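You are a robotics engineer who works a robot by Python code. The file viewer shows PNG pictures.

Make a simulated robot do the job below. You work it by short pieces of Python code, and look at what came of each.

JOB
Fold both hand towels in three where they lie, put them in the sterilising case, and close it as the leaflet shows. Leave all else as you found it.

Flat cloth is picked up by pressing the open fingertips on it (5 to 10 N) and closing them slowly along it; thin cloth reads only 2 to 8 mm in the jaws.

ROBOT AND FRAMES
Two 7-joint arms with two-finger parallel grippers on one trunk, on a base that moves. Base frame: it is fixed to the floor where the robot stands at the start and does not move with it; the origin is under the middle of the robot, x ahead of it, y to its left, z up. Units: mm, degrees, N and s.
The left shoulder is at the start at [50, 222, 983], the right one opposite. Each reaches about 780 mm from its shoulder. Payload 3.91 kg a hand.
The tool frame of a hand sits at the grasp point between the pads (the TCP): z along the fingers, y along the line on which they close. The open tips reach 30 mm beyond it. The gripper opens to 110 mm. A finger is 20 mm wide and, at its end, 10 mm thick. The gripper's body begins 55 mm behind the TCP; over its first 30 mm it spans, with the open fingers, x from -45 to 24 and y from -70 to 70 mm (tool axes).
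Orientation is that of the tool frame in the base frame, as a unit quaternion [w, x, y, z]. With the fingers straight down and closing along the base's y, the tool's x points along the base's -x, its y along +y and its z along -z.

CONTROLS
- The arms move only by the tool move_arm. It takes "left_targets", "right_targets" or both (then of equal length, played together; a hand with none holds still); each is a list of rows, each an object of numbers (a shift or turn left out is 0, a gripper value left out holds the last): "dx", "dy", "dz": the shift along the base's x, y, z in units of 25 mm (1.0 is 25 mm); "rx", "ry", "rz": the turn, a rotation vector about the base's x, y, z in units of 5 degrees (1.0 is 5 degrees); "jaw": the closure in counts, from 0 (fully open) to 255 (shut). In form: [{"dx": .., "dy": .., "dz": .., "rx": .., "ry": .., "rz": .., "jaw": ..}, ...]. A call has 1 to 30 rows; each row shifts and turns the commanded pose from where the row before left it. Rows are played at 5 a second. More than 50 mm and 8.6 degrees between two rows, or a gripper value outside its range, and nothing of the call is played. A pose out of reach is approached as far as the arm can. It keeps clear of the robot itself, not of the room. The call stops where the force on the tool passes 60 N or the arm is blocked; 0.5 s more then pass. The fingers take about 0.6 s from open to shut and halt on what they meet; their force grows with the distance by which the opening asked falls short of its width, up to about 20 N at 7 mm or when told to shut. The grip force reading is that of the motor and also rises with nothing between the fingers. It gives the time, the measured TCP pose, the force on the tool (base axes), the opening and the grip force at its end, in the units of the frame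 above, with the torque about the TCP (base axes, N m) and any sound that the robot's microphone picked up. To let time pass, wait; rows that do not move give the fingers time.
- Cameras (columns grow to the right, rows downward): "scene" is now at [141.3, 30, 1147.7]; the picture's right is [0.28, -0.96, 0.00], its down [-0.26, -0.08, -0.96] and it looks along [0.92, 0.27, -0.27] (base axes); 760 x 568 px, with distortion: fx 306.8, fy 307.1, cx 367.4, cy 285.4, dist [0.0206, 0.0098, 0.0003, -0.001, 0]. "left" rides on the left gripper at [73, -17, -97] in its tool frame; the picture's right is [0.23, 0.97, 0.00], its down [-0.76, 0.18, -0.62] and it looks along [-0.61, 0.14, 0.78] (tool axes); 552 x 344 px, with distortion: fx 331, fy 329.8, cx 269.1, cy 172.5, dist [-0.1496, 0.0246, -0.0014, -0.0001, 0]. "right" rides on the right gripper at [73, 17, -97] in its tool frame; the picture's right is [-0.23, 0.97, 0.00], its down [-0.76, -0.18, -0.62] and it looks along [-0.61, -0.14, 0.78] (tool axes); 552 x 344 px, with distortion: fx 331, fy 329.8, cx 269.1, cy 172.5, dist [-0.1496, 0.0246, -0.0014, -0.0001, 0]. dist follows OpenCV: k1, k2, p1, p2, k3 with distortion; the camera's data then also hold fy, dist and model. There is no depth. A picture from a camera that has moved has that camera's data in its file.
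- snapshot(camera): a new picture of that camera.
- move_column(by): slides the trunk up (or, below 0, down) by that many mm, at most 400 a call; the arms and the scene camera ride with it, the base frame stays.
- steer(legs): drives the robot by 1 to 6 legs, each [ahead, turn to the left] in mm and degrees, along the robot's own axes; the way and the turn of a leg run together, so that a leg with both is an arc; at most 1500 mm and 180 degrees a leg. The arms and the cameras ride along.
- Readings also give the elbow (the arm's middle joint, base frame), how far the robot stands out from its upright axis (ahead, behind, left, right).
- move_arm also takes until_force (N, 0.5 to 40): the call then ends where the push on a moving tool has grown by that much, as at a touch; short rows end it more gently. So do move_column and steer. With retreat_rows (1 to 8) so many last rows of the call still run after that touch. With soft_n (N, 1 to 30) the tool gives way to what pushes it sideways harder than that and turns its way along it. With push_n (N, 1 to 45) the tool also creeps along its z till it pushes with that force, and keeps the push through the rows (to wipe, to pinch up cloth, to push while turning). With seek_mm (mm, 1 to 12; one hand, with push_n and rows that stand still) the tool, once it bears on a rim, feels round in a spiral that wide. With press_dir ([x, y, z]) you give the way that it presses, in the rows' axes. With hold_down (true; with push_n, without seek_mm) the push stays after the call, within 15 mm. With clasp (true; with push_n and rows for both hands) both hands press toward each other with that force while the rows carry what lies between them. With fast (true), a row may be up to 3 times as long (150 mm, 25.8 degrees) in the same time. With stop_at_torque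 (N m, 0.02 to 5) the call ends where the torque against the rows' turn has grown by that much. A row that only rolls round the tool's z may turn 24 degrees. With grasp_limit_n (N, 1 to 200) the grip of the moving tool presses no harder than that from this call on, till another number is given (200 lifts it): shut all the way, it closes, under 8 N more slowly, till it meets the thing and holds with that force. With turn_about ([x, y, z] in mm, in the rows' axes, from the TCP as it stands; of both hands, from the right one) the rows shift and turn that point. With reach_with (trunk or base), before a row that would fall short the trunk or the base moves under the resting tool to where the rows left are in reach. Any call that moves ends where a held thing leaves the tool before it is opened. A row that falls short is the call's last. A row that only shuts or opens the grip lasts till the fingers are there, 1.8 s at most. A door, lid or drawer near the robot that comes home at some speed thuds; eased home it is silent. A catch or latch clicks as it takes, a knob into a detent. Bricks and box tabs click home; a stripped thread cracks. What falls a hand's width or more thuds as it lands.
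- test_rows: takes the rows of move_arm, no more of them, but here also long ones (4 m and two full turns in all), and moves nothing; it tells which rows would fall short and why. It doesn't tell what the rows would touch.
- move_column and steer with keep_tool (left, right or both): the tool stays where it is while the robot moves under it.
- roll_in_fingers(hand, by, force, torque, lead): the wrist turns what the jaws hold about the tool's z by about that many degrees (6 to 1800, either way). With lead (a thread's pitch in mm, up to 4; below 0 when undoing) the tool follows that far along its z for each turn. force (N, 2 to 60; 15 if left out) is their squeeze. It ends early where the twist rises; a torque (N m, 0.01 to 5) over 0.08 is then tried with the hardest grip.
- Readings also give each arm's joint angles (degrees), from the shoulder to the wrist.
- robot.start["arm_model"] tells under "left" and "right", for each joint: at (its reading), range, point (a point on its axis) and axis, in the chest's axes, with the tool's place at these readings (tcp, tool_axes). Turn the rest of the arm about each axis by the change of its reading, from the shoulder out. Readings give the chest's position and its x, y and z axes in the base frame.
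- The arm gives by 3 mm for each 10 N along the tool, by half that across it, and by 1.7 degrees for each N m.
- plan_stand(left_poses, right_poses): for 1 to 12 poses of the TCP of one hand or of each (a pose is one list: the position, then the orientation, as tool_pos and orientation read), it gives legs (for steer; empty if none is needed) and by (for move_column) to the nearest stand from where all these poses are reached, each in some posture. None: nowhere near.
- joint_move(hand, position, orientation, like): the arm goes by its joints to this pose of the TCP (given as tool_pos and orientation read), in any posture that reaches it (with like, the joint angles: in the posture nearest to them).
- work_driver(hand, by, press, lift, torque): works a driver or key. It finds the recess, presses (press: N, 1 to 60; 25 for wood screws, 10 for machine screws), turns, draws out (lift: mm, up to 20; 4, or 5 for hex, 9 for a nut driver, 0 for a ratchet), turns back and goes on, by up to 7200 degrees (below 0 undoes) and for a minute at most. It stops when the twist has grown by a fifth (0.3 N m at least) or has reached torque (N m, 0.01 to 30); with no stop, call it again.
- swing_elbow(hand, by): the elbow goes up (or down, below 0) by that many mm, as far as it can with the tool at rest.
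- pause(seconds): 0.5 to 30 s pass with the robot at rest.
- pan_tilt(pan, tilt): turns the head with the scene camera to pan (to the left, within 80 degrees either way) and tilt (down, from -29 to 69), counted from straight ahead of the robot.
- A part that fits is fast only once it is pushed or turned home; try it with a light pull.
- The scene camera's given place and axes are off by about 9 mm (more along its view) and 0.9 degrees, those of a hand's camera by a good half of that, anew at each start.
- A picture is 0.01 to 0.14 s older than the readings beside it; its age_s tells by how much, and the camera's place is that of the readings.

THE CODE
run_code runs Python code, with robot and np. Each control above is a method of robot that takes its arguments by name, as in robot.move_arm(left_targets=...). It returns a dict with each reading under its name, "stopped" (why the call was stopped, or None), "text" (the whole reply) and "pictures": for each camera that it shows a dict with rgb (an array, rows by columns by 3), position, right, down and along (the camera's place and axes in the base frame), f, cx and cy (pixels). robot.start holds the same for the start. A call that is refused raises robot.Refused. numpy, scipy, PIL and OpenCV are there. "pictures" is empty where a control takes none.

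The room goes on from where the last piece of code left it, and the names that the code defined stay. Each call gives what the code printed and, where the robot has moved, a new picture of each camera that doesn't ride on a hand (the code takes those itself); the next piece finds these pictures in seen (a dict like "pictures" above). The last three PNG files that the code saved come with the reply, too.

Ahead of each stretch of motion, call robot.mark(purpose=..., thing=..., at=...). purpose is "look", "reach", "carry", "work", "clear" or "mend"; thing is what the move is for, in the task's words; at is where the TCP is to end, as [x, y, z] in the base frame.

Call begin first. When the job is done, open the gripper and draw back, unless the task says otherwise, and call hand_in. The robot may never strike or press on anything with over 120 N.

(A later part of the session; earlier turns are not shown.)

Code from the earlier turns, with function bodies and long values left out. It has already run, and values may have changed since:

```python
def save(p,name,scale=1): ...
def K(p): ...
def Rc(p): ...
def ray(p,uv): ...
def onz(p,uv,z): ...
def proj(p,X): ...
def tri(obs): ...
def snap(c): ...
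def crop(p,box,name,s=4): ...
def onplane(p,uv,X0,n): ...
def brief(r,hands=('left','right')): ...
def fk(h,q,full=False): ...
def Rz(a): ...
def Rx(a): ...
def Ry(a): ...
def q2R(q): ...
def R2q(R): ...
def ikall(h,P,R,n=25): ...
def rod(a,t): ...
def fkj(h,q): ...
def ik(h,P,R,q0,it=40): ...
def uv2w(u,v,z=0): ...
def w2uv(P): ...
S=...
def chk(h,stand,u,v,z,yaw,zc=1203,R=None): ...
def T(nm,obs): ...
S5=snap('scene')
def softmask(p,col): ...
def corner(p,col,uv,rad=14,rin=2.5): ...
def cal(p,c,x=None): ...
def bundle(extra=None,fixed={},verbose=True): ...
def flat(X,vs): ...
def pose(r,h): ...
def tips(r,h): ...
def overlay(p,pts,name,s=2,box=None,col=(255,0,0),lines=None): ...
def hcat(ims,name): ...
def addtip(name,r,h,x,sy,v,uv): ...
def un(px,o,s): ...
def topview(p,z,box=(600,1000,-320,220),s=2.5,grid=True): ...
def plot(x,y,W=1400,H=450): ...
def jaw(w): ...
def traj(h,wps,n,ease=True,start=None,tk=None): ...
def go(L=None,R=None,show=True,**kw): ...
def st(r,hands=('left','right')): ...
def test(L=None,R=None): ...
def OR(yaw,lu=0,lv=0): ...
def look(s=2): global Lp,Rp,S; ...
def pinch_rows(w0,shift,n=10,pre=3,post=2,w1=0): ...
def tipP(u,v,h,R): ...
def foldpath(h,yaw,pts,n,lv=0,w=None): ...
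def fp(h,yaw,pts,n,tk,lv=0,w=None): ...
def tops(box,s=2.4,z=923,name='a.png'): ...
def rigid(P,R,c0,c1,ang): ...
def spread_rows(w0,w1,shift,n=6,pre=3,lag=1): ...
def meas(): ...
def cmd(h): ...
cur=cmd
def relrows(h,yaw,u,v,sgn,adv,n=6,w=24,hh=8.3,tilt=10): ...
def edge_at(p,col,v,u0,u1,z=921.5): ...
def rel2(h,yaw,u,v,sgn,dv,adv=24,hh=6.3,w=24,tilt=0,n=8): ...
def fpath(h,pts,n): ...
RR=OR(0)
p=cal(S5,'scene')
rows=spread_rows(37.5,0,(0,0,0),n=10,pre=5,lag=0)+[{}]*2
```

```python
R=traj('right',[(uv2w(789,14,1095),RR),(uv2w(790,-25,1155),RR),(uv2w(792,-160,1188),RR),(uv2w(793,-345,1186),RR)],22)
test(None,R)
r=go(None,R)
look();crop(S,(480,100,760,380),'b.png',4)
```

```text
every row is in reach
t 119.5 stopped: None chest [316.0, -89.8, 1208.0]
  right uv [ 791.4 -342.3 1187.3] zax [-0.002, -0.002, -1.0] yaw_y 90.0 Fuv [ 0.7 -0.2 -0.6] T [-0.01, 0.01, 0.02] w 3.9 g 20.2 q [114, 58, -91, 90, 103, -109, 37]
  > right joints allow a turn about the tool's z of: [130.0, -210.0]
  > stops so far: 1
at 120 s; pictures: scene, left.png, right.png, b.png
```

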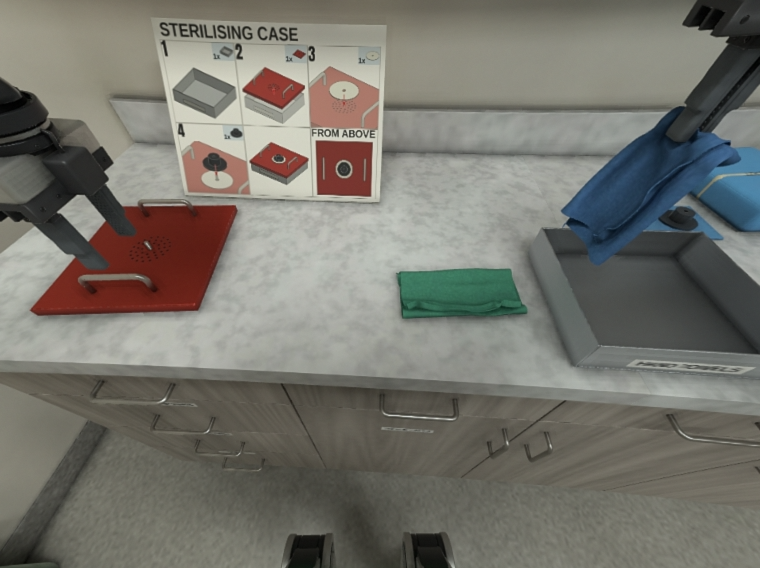

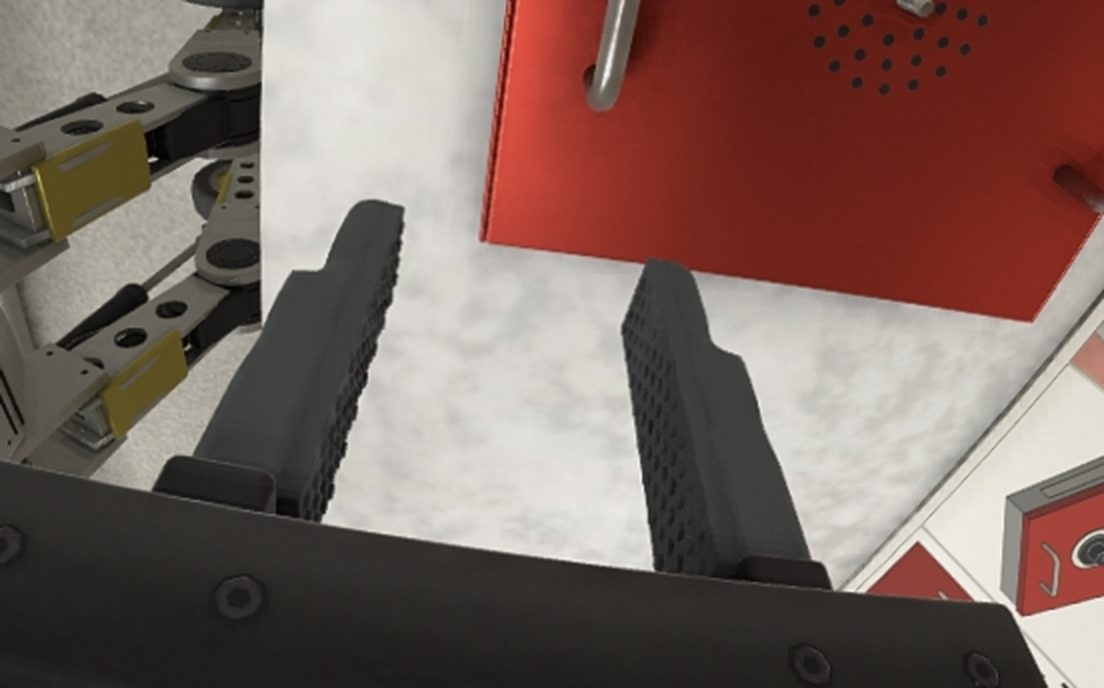

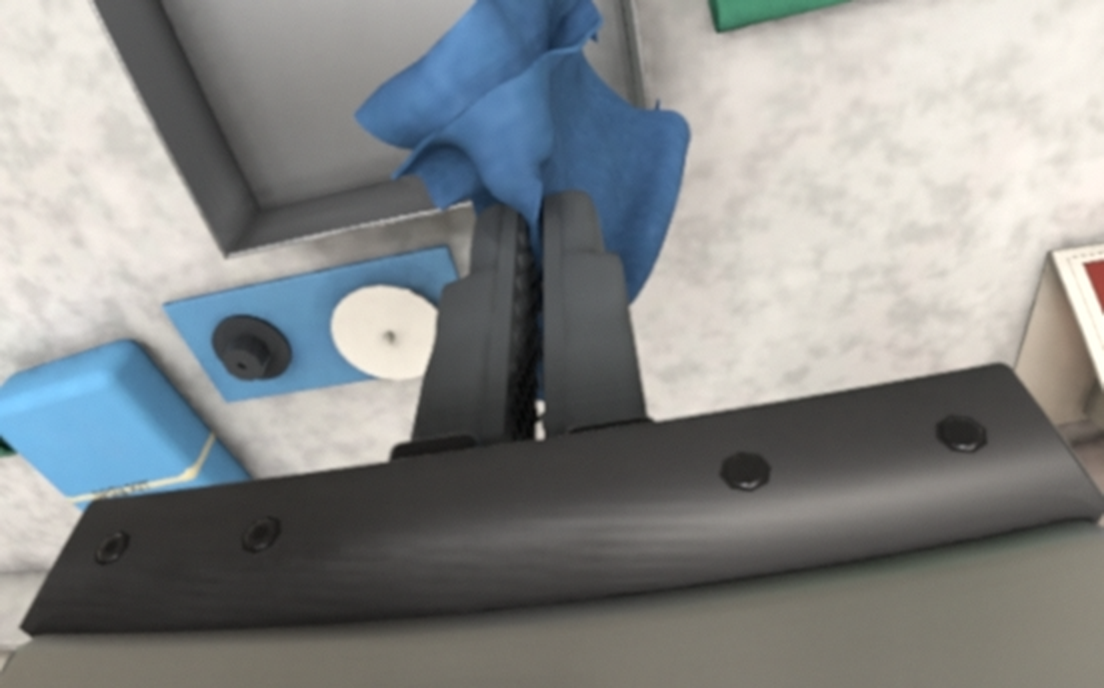

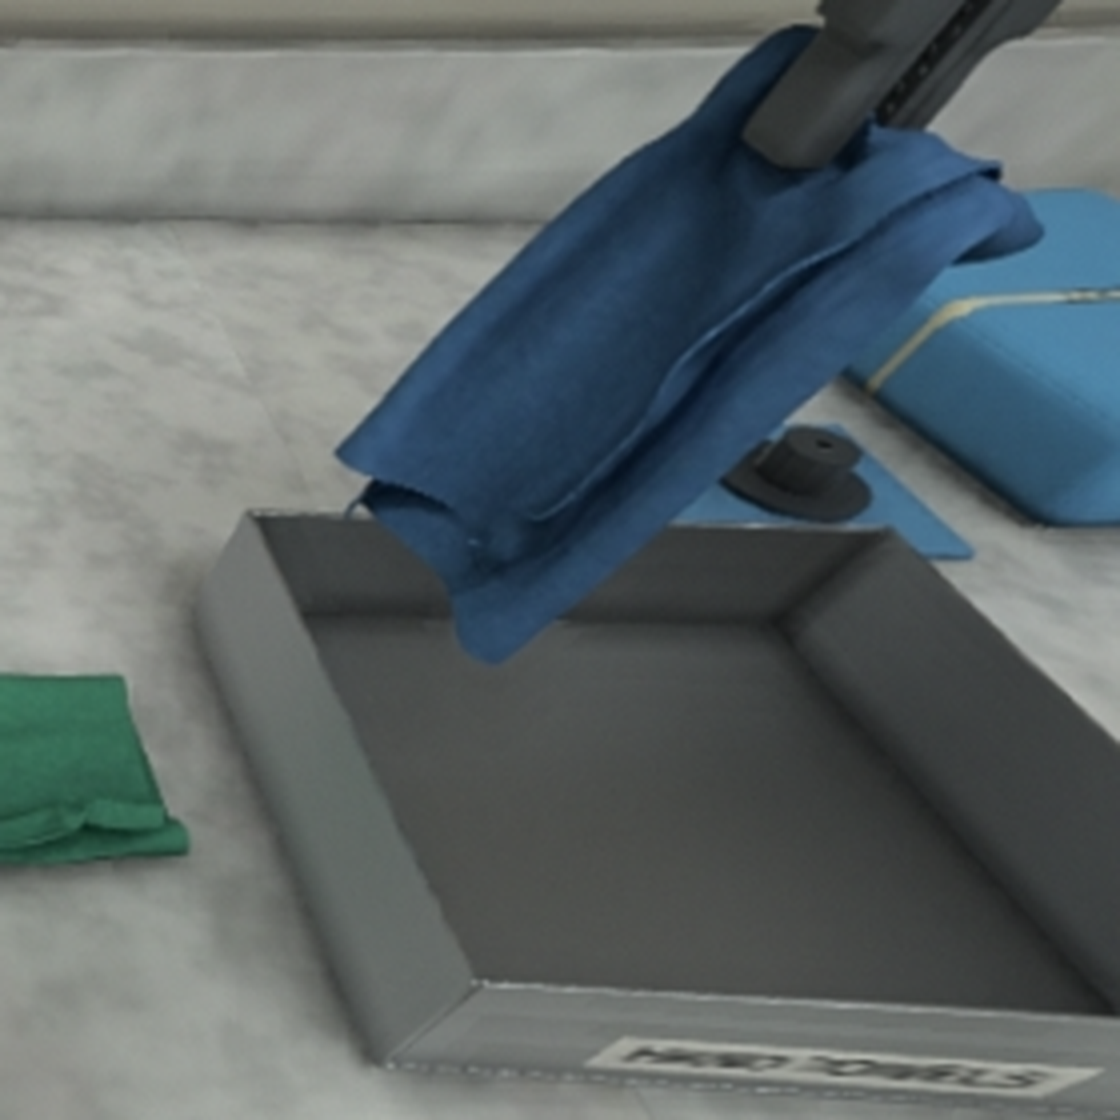

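```python
S8,R8=S,Rp
T('far bottom',[(S,(564,213)),(Rp,(345,66))])
T('tab',[(S,(566.5,229)),(Rp,(329,50))])
T('tail near',[(S,(741,158)),(Rp,(178,57))])
for z in (1010,1020): print(w2uv(onz(S,[(603,265)],z)))
T('case fr',[(S,(702,231.5)),(Rp,(113,128))])
T('ret top',[(S,(685.5,210.5)),(Rp,(120.5,183))])
```

```text
far bottom [ 767.3 -415.9 1038.9] uv [ 821.9 -293.6 1038.9] [array([-0.8, -0.9]), array([-1.6, -1.5])]
tab [ 757.3 -424.1 1018.3] uv [ 813.3 -303.2 1018.3] [array([-1.4, -1.4]), array([-2.6, -2.2])]
tail near [ 689.1 -487.8 1151.6] uv [ 755.6 -376.6 1151.6] [array([-1.5, -0.3]), array([-2.1, -1.2])]
[[ 747.2 -332.5 1010. ]]
[[ 737.1 -322.5 1020. ]]
case fr [ 769.5 -673.4  976.6] uv [ 863.4 -547.8  976.6] [array([-0.7, -0.2]), array([-0.7, -0.3])]
ret top [ 861.6 -748.8  943.5] uv [ 966.  -608.2  943.5] [array([-0.3, -0.1]), array([-0.3, -0.1])]
at 120 s; pictures: none, as the robot has not moved
```

```python
R=traj('right',[(uv2w(792,-360,1150),RR),(uv2w(792,-356,1098),RR),(uv2w(792,-402,1032),RR),(uv2w(792,-452,978),RR),(uv2w(792,-468,962),RR)],22)
test(None,R)
r=go(None,R)
look();crop(S,(520,180,760,380),'b.png',5)
```

```text
every row is in reach
t 125.4 stopped: None chest [316.0, -89.8, 1208.3]
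  right uv [ 789.7 -470.2  961. ] zax [-0.002, -0.002, -1.0] yaw_y 90.0 Fuv [-0.1  0.1  1.3] T [-0.01, 0.01, -0.01] w 3.9 g 19.8 q [89, 73, -100, 86, 90, -80, 17]
  > right joints allow a turn about the tool's z of: [150.0, -180.0]
  > stops so far: 1
at 125 s; pictures: scene, left.png, right.png, b.png
```

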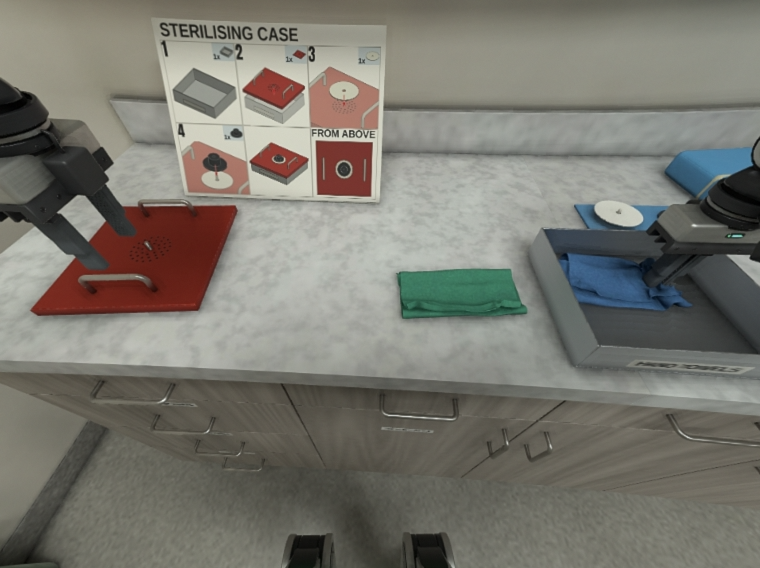

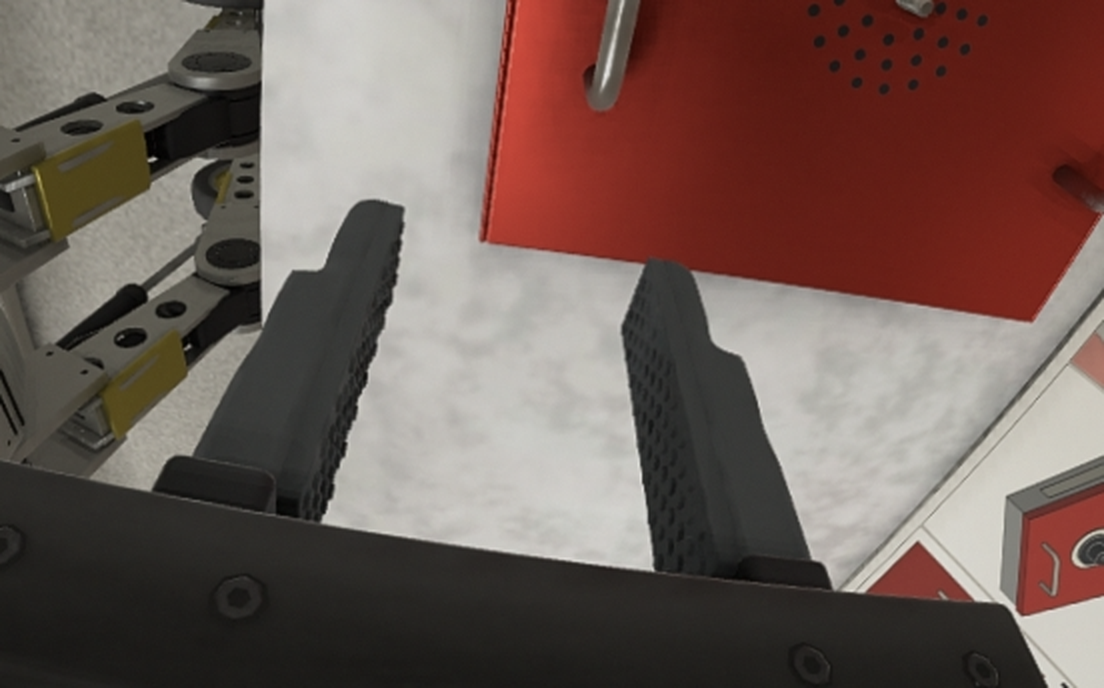

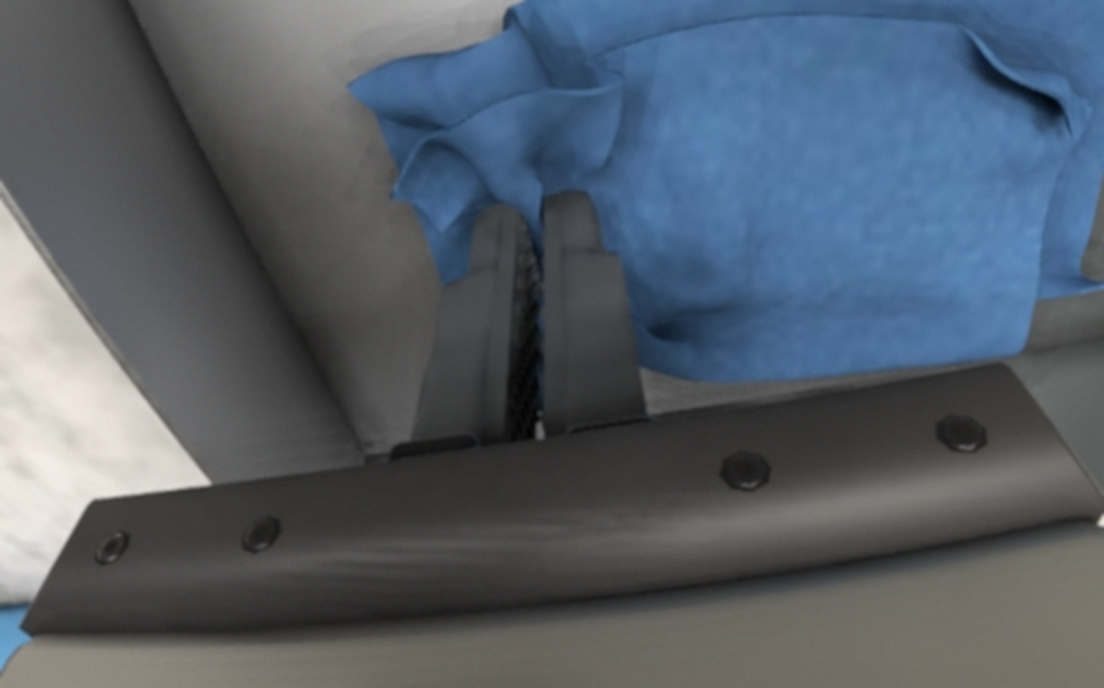

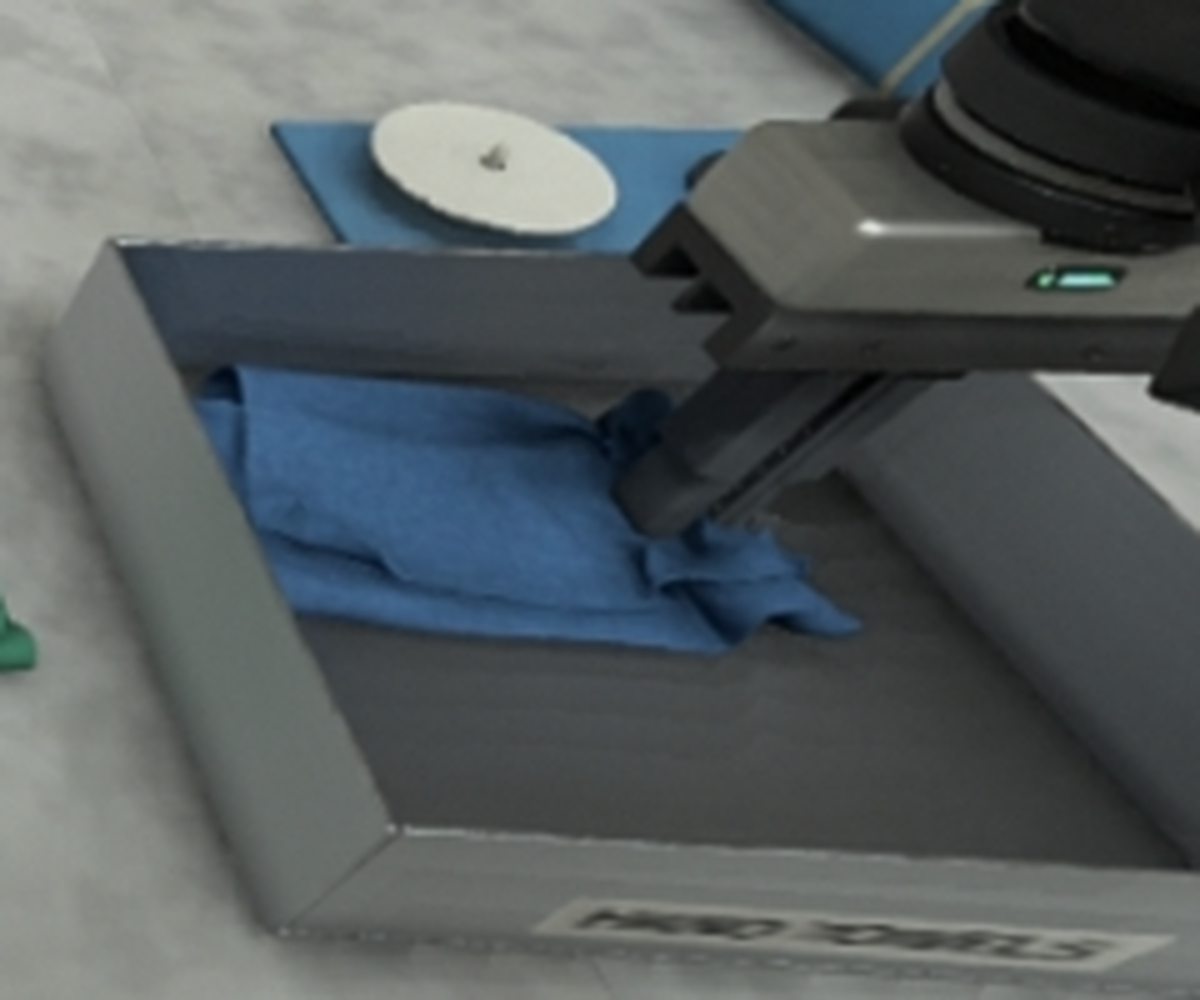

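```python
robot.mark(purpose='work',thing='folded blue hand towel: smooth the pinch',at=uv2w(790,-488,954).tolist())
rows=[dict(dz=-4/25)]+[{}]*3+spread_rows(4,38,uv2w(0,-17,0),n=7,pre=0,lag=1)+[{}]
r=go(None,rows,push_n=4)
look();crop(S,(520,180,760,380),'b.png',5)
```

```text
t 128.3 stopped: None chest [315.8, -89.6, 1208.3]
  right uv [ 791.3 -485.   959.1] zax [0.004, 0.0, -1.0] yaw_y 90.1 Fuv [-0.1  1.   3. ] T [0.12, -0.03, -0.01] w 37.8 g 0.4 q [88, 73, -99, 83, 91, -79, 13]
  > right joints allow a turn about the tool's z of: [150.0, -180.0]
  > stops so far: 1
at 128 s; pictures: scene, left.png, right.png, b.png
```

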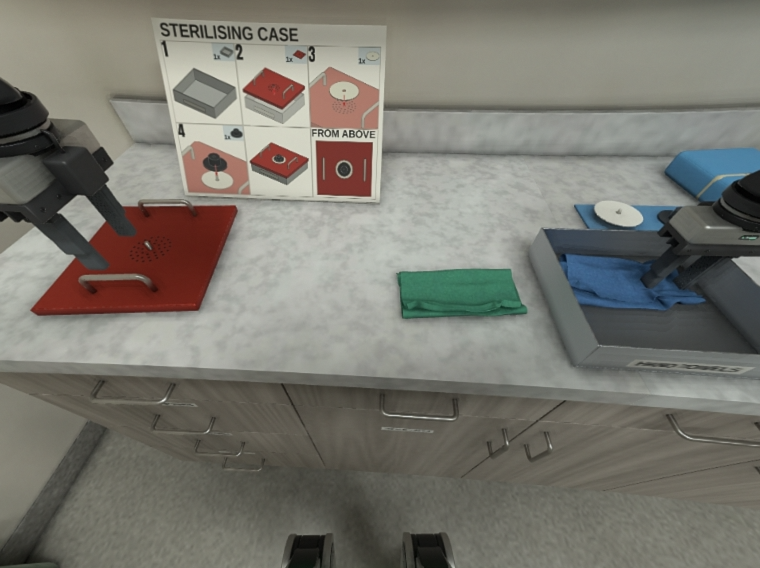

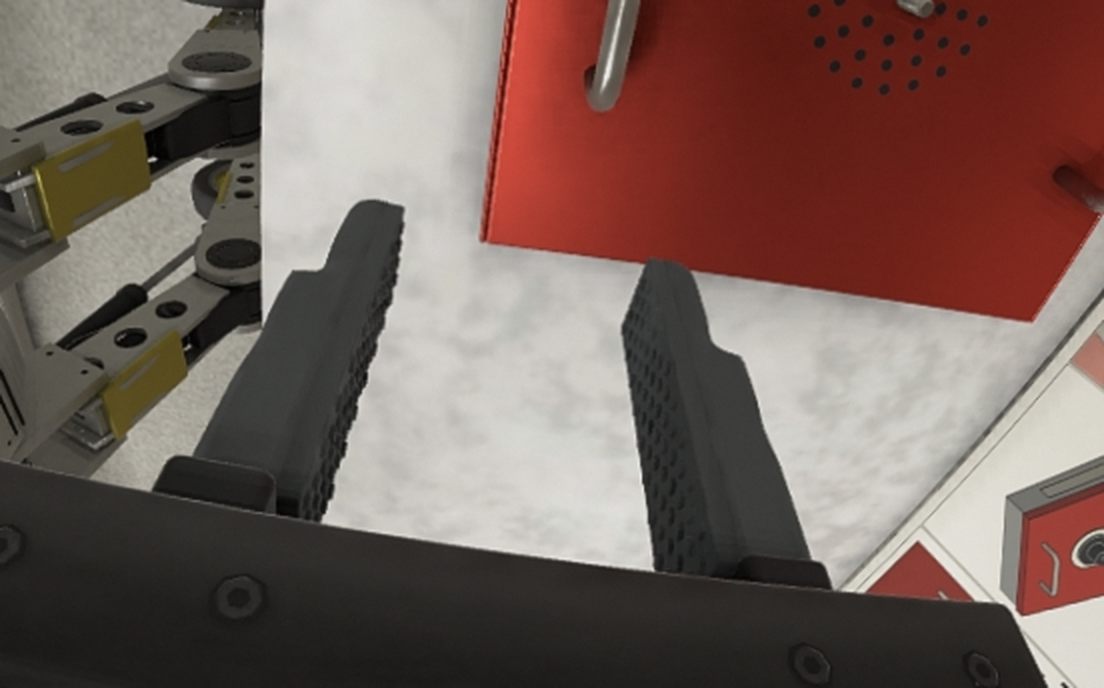

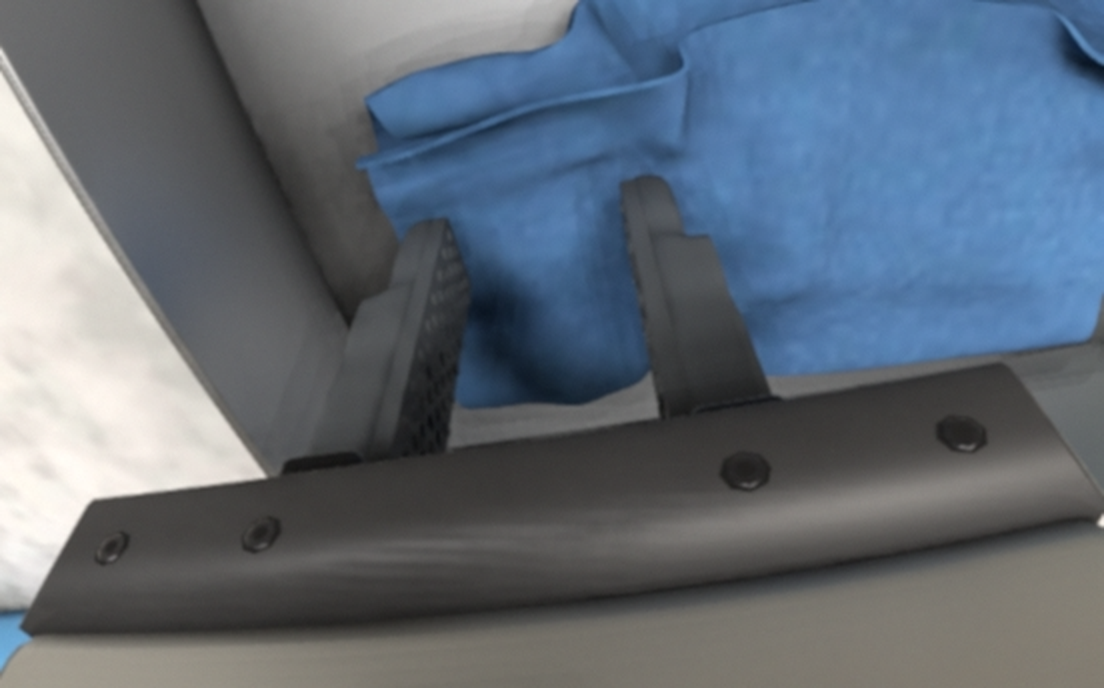

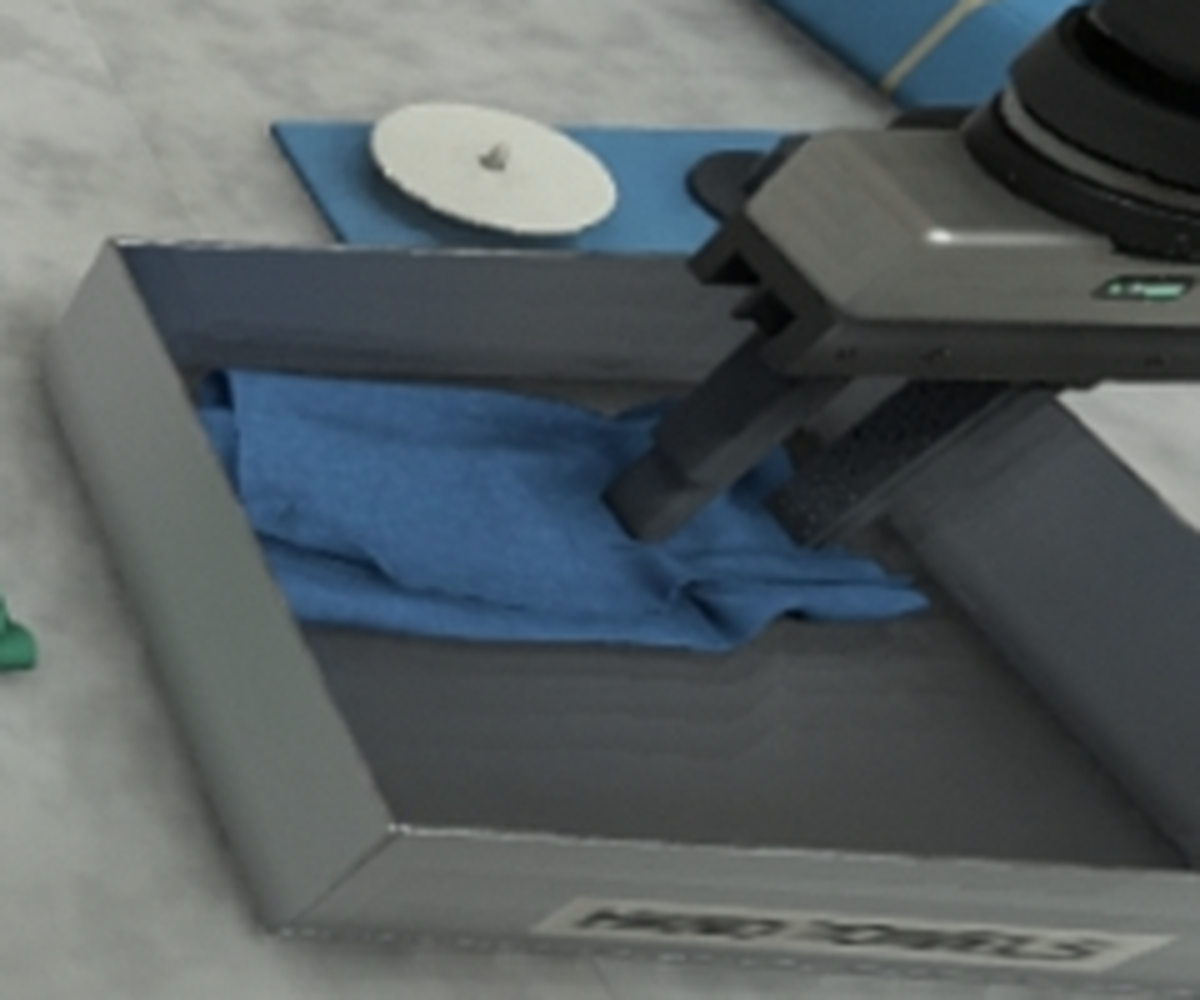

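```python
robot.mark(purpose='reach',thing='folded green hand towel',at=uv2w(770,-221,952).tolist())
RG=OR(4.3);Pr,Rr=cur('right')
R=traj('right',[(Pr+[0,0,35],RR),(uv2w(785,-420,1040),RR),(uv2w(775,-290,1042),RG),(uv2w(771,-226,1015),RG),(uv2w(770,-221,972),RG)],17)
r=go(None,R)
look();crop(S,(520,180,760,380),'b.png',5)
```

```text
t 132.1 stopped: None chest [316.1, -90.3, 1211.7]
  right uv [ 771.  -221.9  969.9] zax [-0.002, 0.002, -1.0] yaw_y 94.3 Fuv [ 0.1 -0.6  0.2] T [0.02, 0.01, 0.02] w 37.6 g 0.1 q [88, 49, -97, 106, 86, -82, 56]
  > right joints allow a turn about the tool's z of: [110.0, -220.0]
  > stops so far: 1
at 132 s; pictures: scene, left.png, right.png, b.png
```

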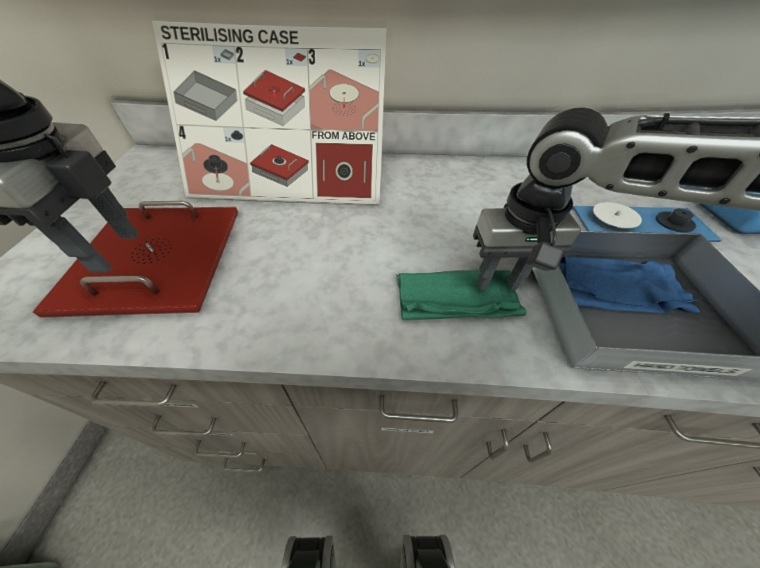

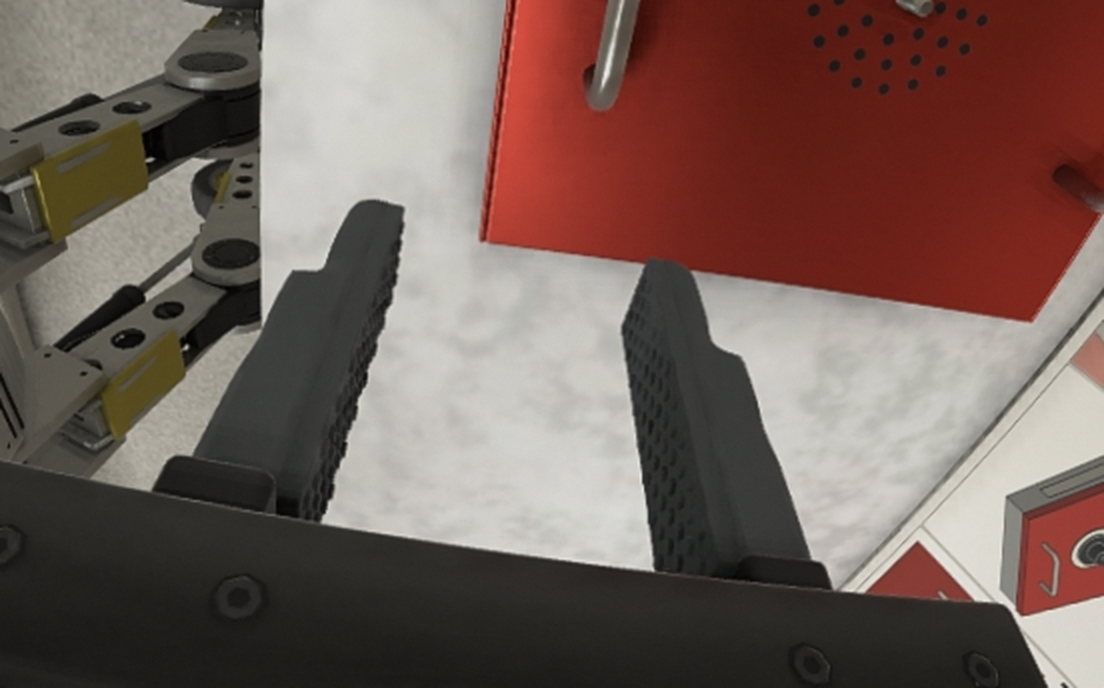

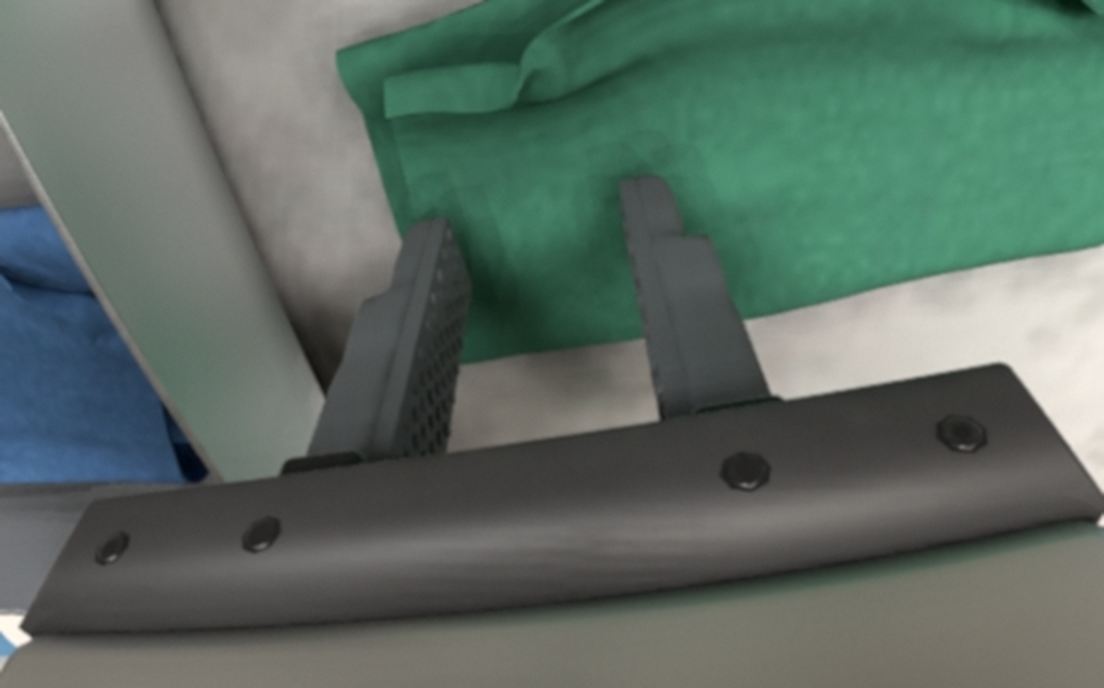

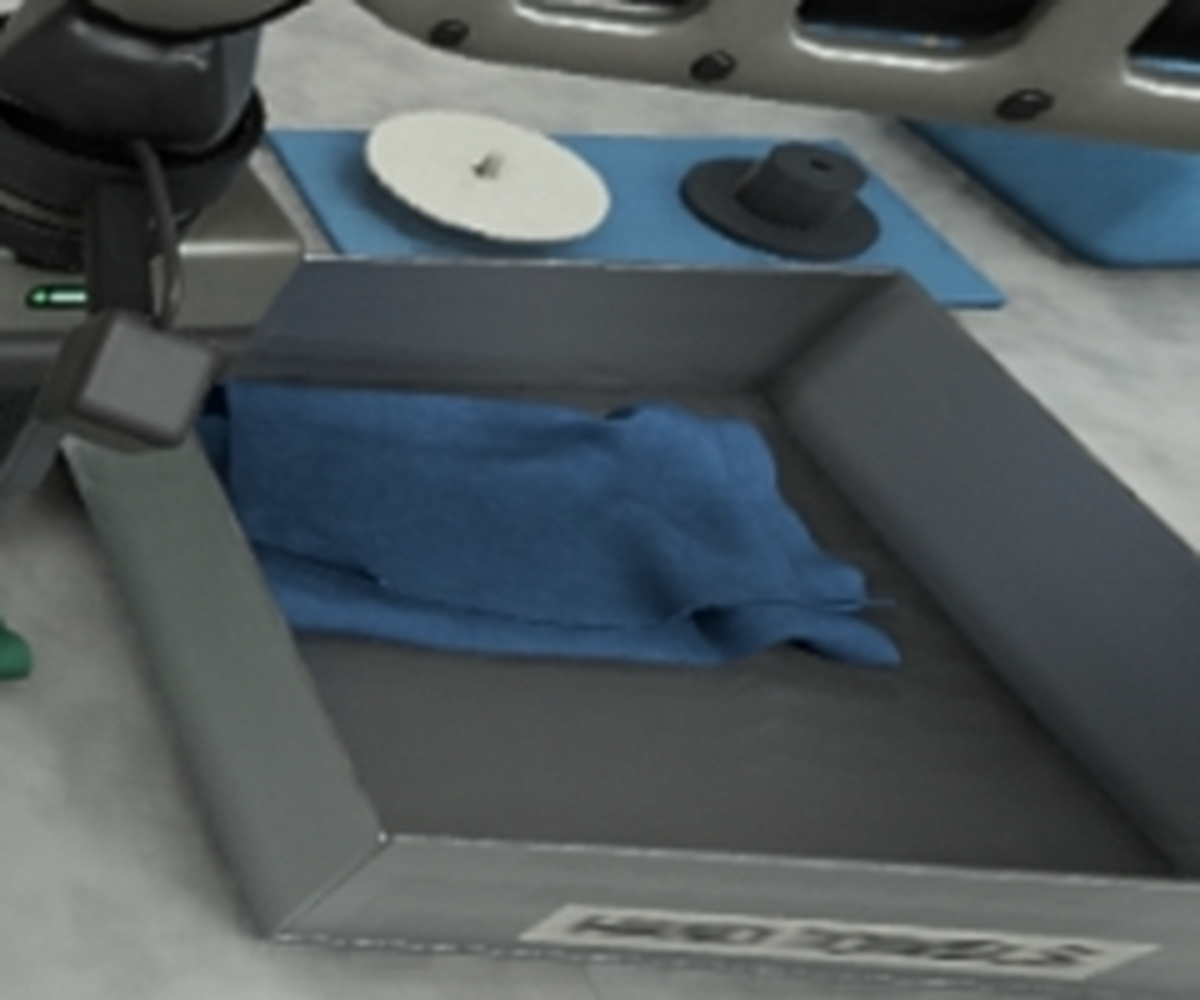

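```python
r=go(None,traj('right',[(uv2w(769,-218.5,954.5),RG)],3))
rows=spread_rows(37.5,0,(0,0,0),n=10,pre=5,lag=0)+[{}]*2
r=go(None,rows,push_n=8)
if r['right_grip_width']>2.5:
    robot.mark(purpose='carry',thing='folded green hand towel',at=uv2w(700,-470,960).tolist())
    r=go(None,traj('right',[(uv2w(768,-212,1025),RG)],7))
look();crop(S,(400,180,600,340),'b.png',6)
```

```text
t 133.0 stopped: None chest [316.1, -90.3, 1211.7]
  right uv [ 767.  -220.1  954.2] zax [-0.002, 0.002, -1.0] yaw_y 94.3 Fuv [0.  0.  0.8] T [-0.08, 0.04, 0.03] w 37.6 g 0.0 q [86, 49, -97, 106, 84, -80, 56]
  > right joints allow a turn about the tool's z of: [110.0, -220.0]
  > stops so far: 1
t 138.4 stopped: None chest [316.6, -90.9, 1211.1]
  right uv [ 768.5 -218.8  952.6] zax [0.0, 0.0, -1.0] yaw_y 94.3 Fuv [-2.1 -1.2  7.9] T [-0.06, 0.01, 0.02] w 7.4 g 19.9 q [85, 49, -97, 105, 84, -81, 56]
  > left_mean force: [0.02, 0.08, -0.1]
  > right_mean force: [-0.42, -0.88, 7.83]
  > right joints allow a turn about the tool's z of: [110.0, -220.0]
  > stops so far: 1
t 140.2 stopped: None chest [316.1, -90.1, 1211.6]
  right uv [ 765.4 -213.  1025.8] zax [-0.002, 0.002, -1.0] yaw_y 94.3 Fuv [0.3 0.  0.6] T [0.0, -0.02, -0.02] w 7.1 g 20.7 q [92, 49, -92, 107, 91, -89, 58]
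  > right joints allow a turn about the tool's z of: [110.0, -230.0]
  > stops so far: 1
at 140 s; pictures: scene, left.png, right.png, b.png
```

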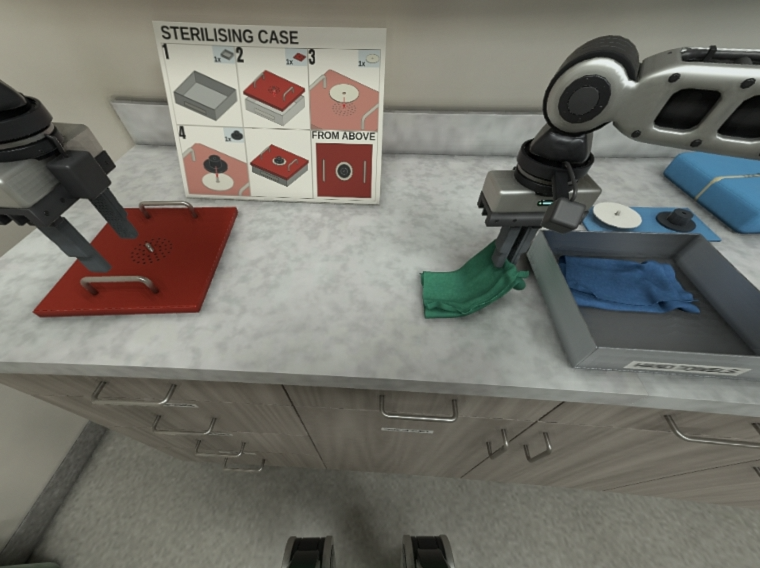

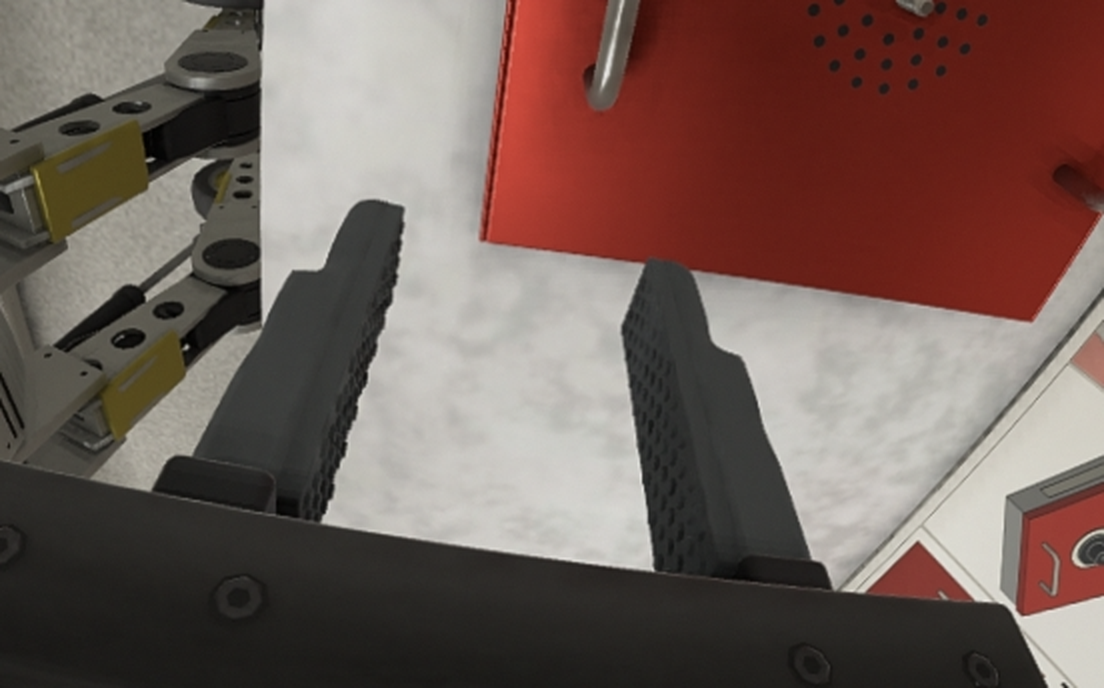

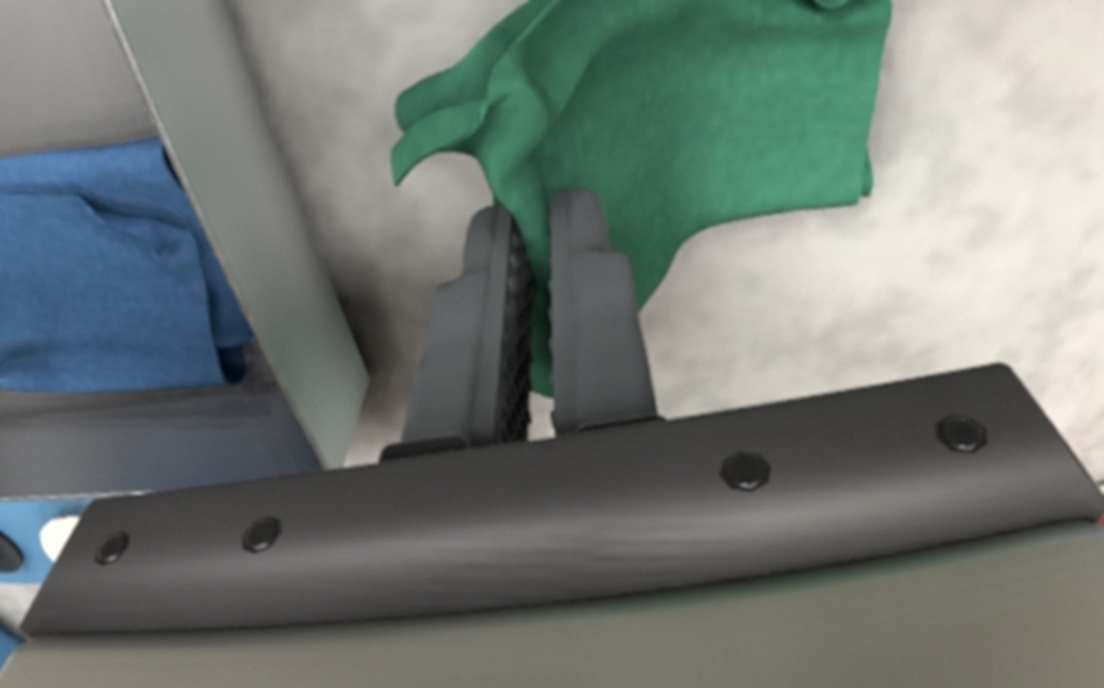

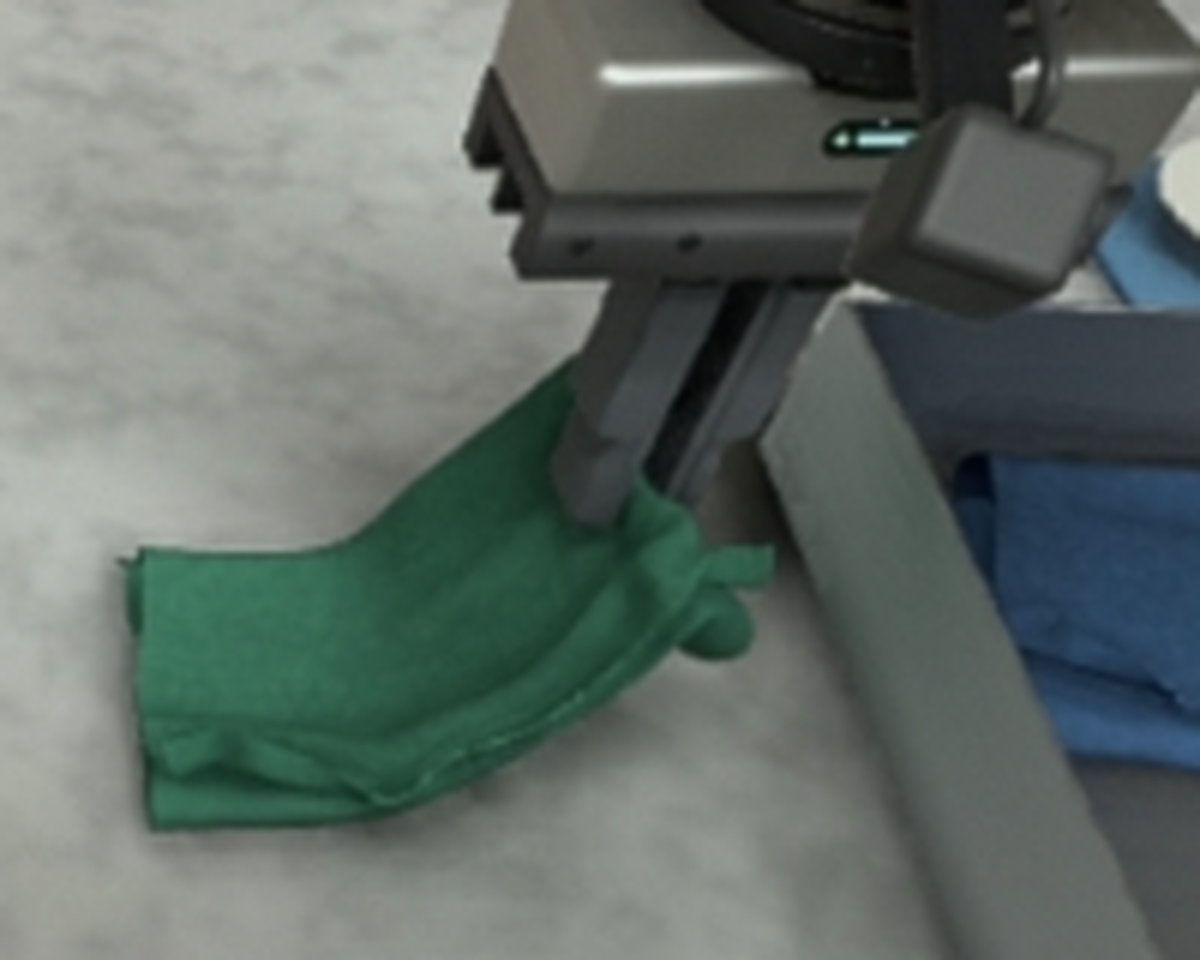

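```python
print(w2uv(onz(Rp,[(81,70),(10,78)],929)),w2uv(onz(S,[(600,309),(660,312),(699,313)],929)))
R=traj('right',[(uv2w(762,-207,1100),RG),(uv2w(750,-215,1160),OR(3)),(uv2w(720,-275,1186),OR(1)),(uv2w(697,-356,1180),RR)],18)
test(None,R)
r=go(None,R)
look();crop(S,(520,100,760,400),'b.png',4)
```

```text
[[ 748.3 -335.   929. ]
 [ 742.1 -391.9  929. ]] [[ 738.3 -372.9  929. ]
 [ 737.4 -456.9  929. ]
 [ 738.7 -510.1  929. ]]
every row is in reach
t 144.4 stopped: None chest [317.6, -89.7, 1203.2]
  right uv [ 698.4 -355.3 1179.1] zax [0.002, -0.006, -1.0] yaw_y 89.7 Fuv [ 0.5  0.1 -0.8] T [0.0, -0.04, -0.01] w 7.0 g 20.6 q [112, 73, -83, 112, 108, -114, 47]
  > right joints allow a turn about the tool's z of: [120.0, -220.0]
  > stops so far: 1
at 144 s; pictures: scene, left.png, right.png, b.png
```

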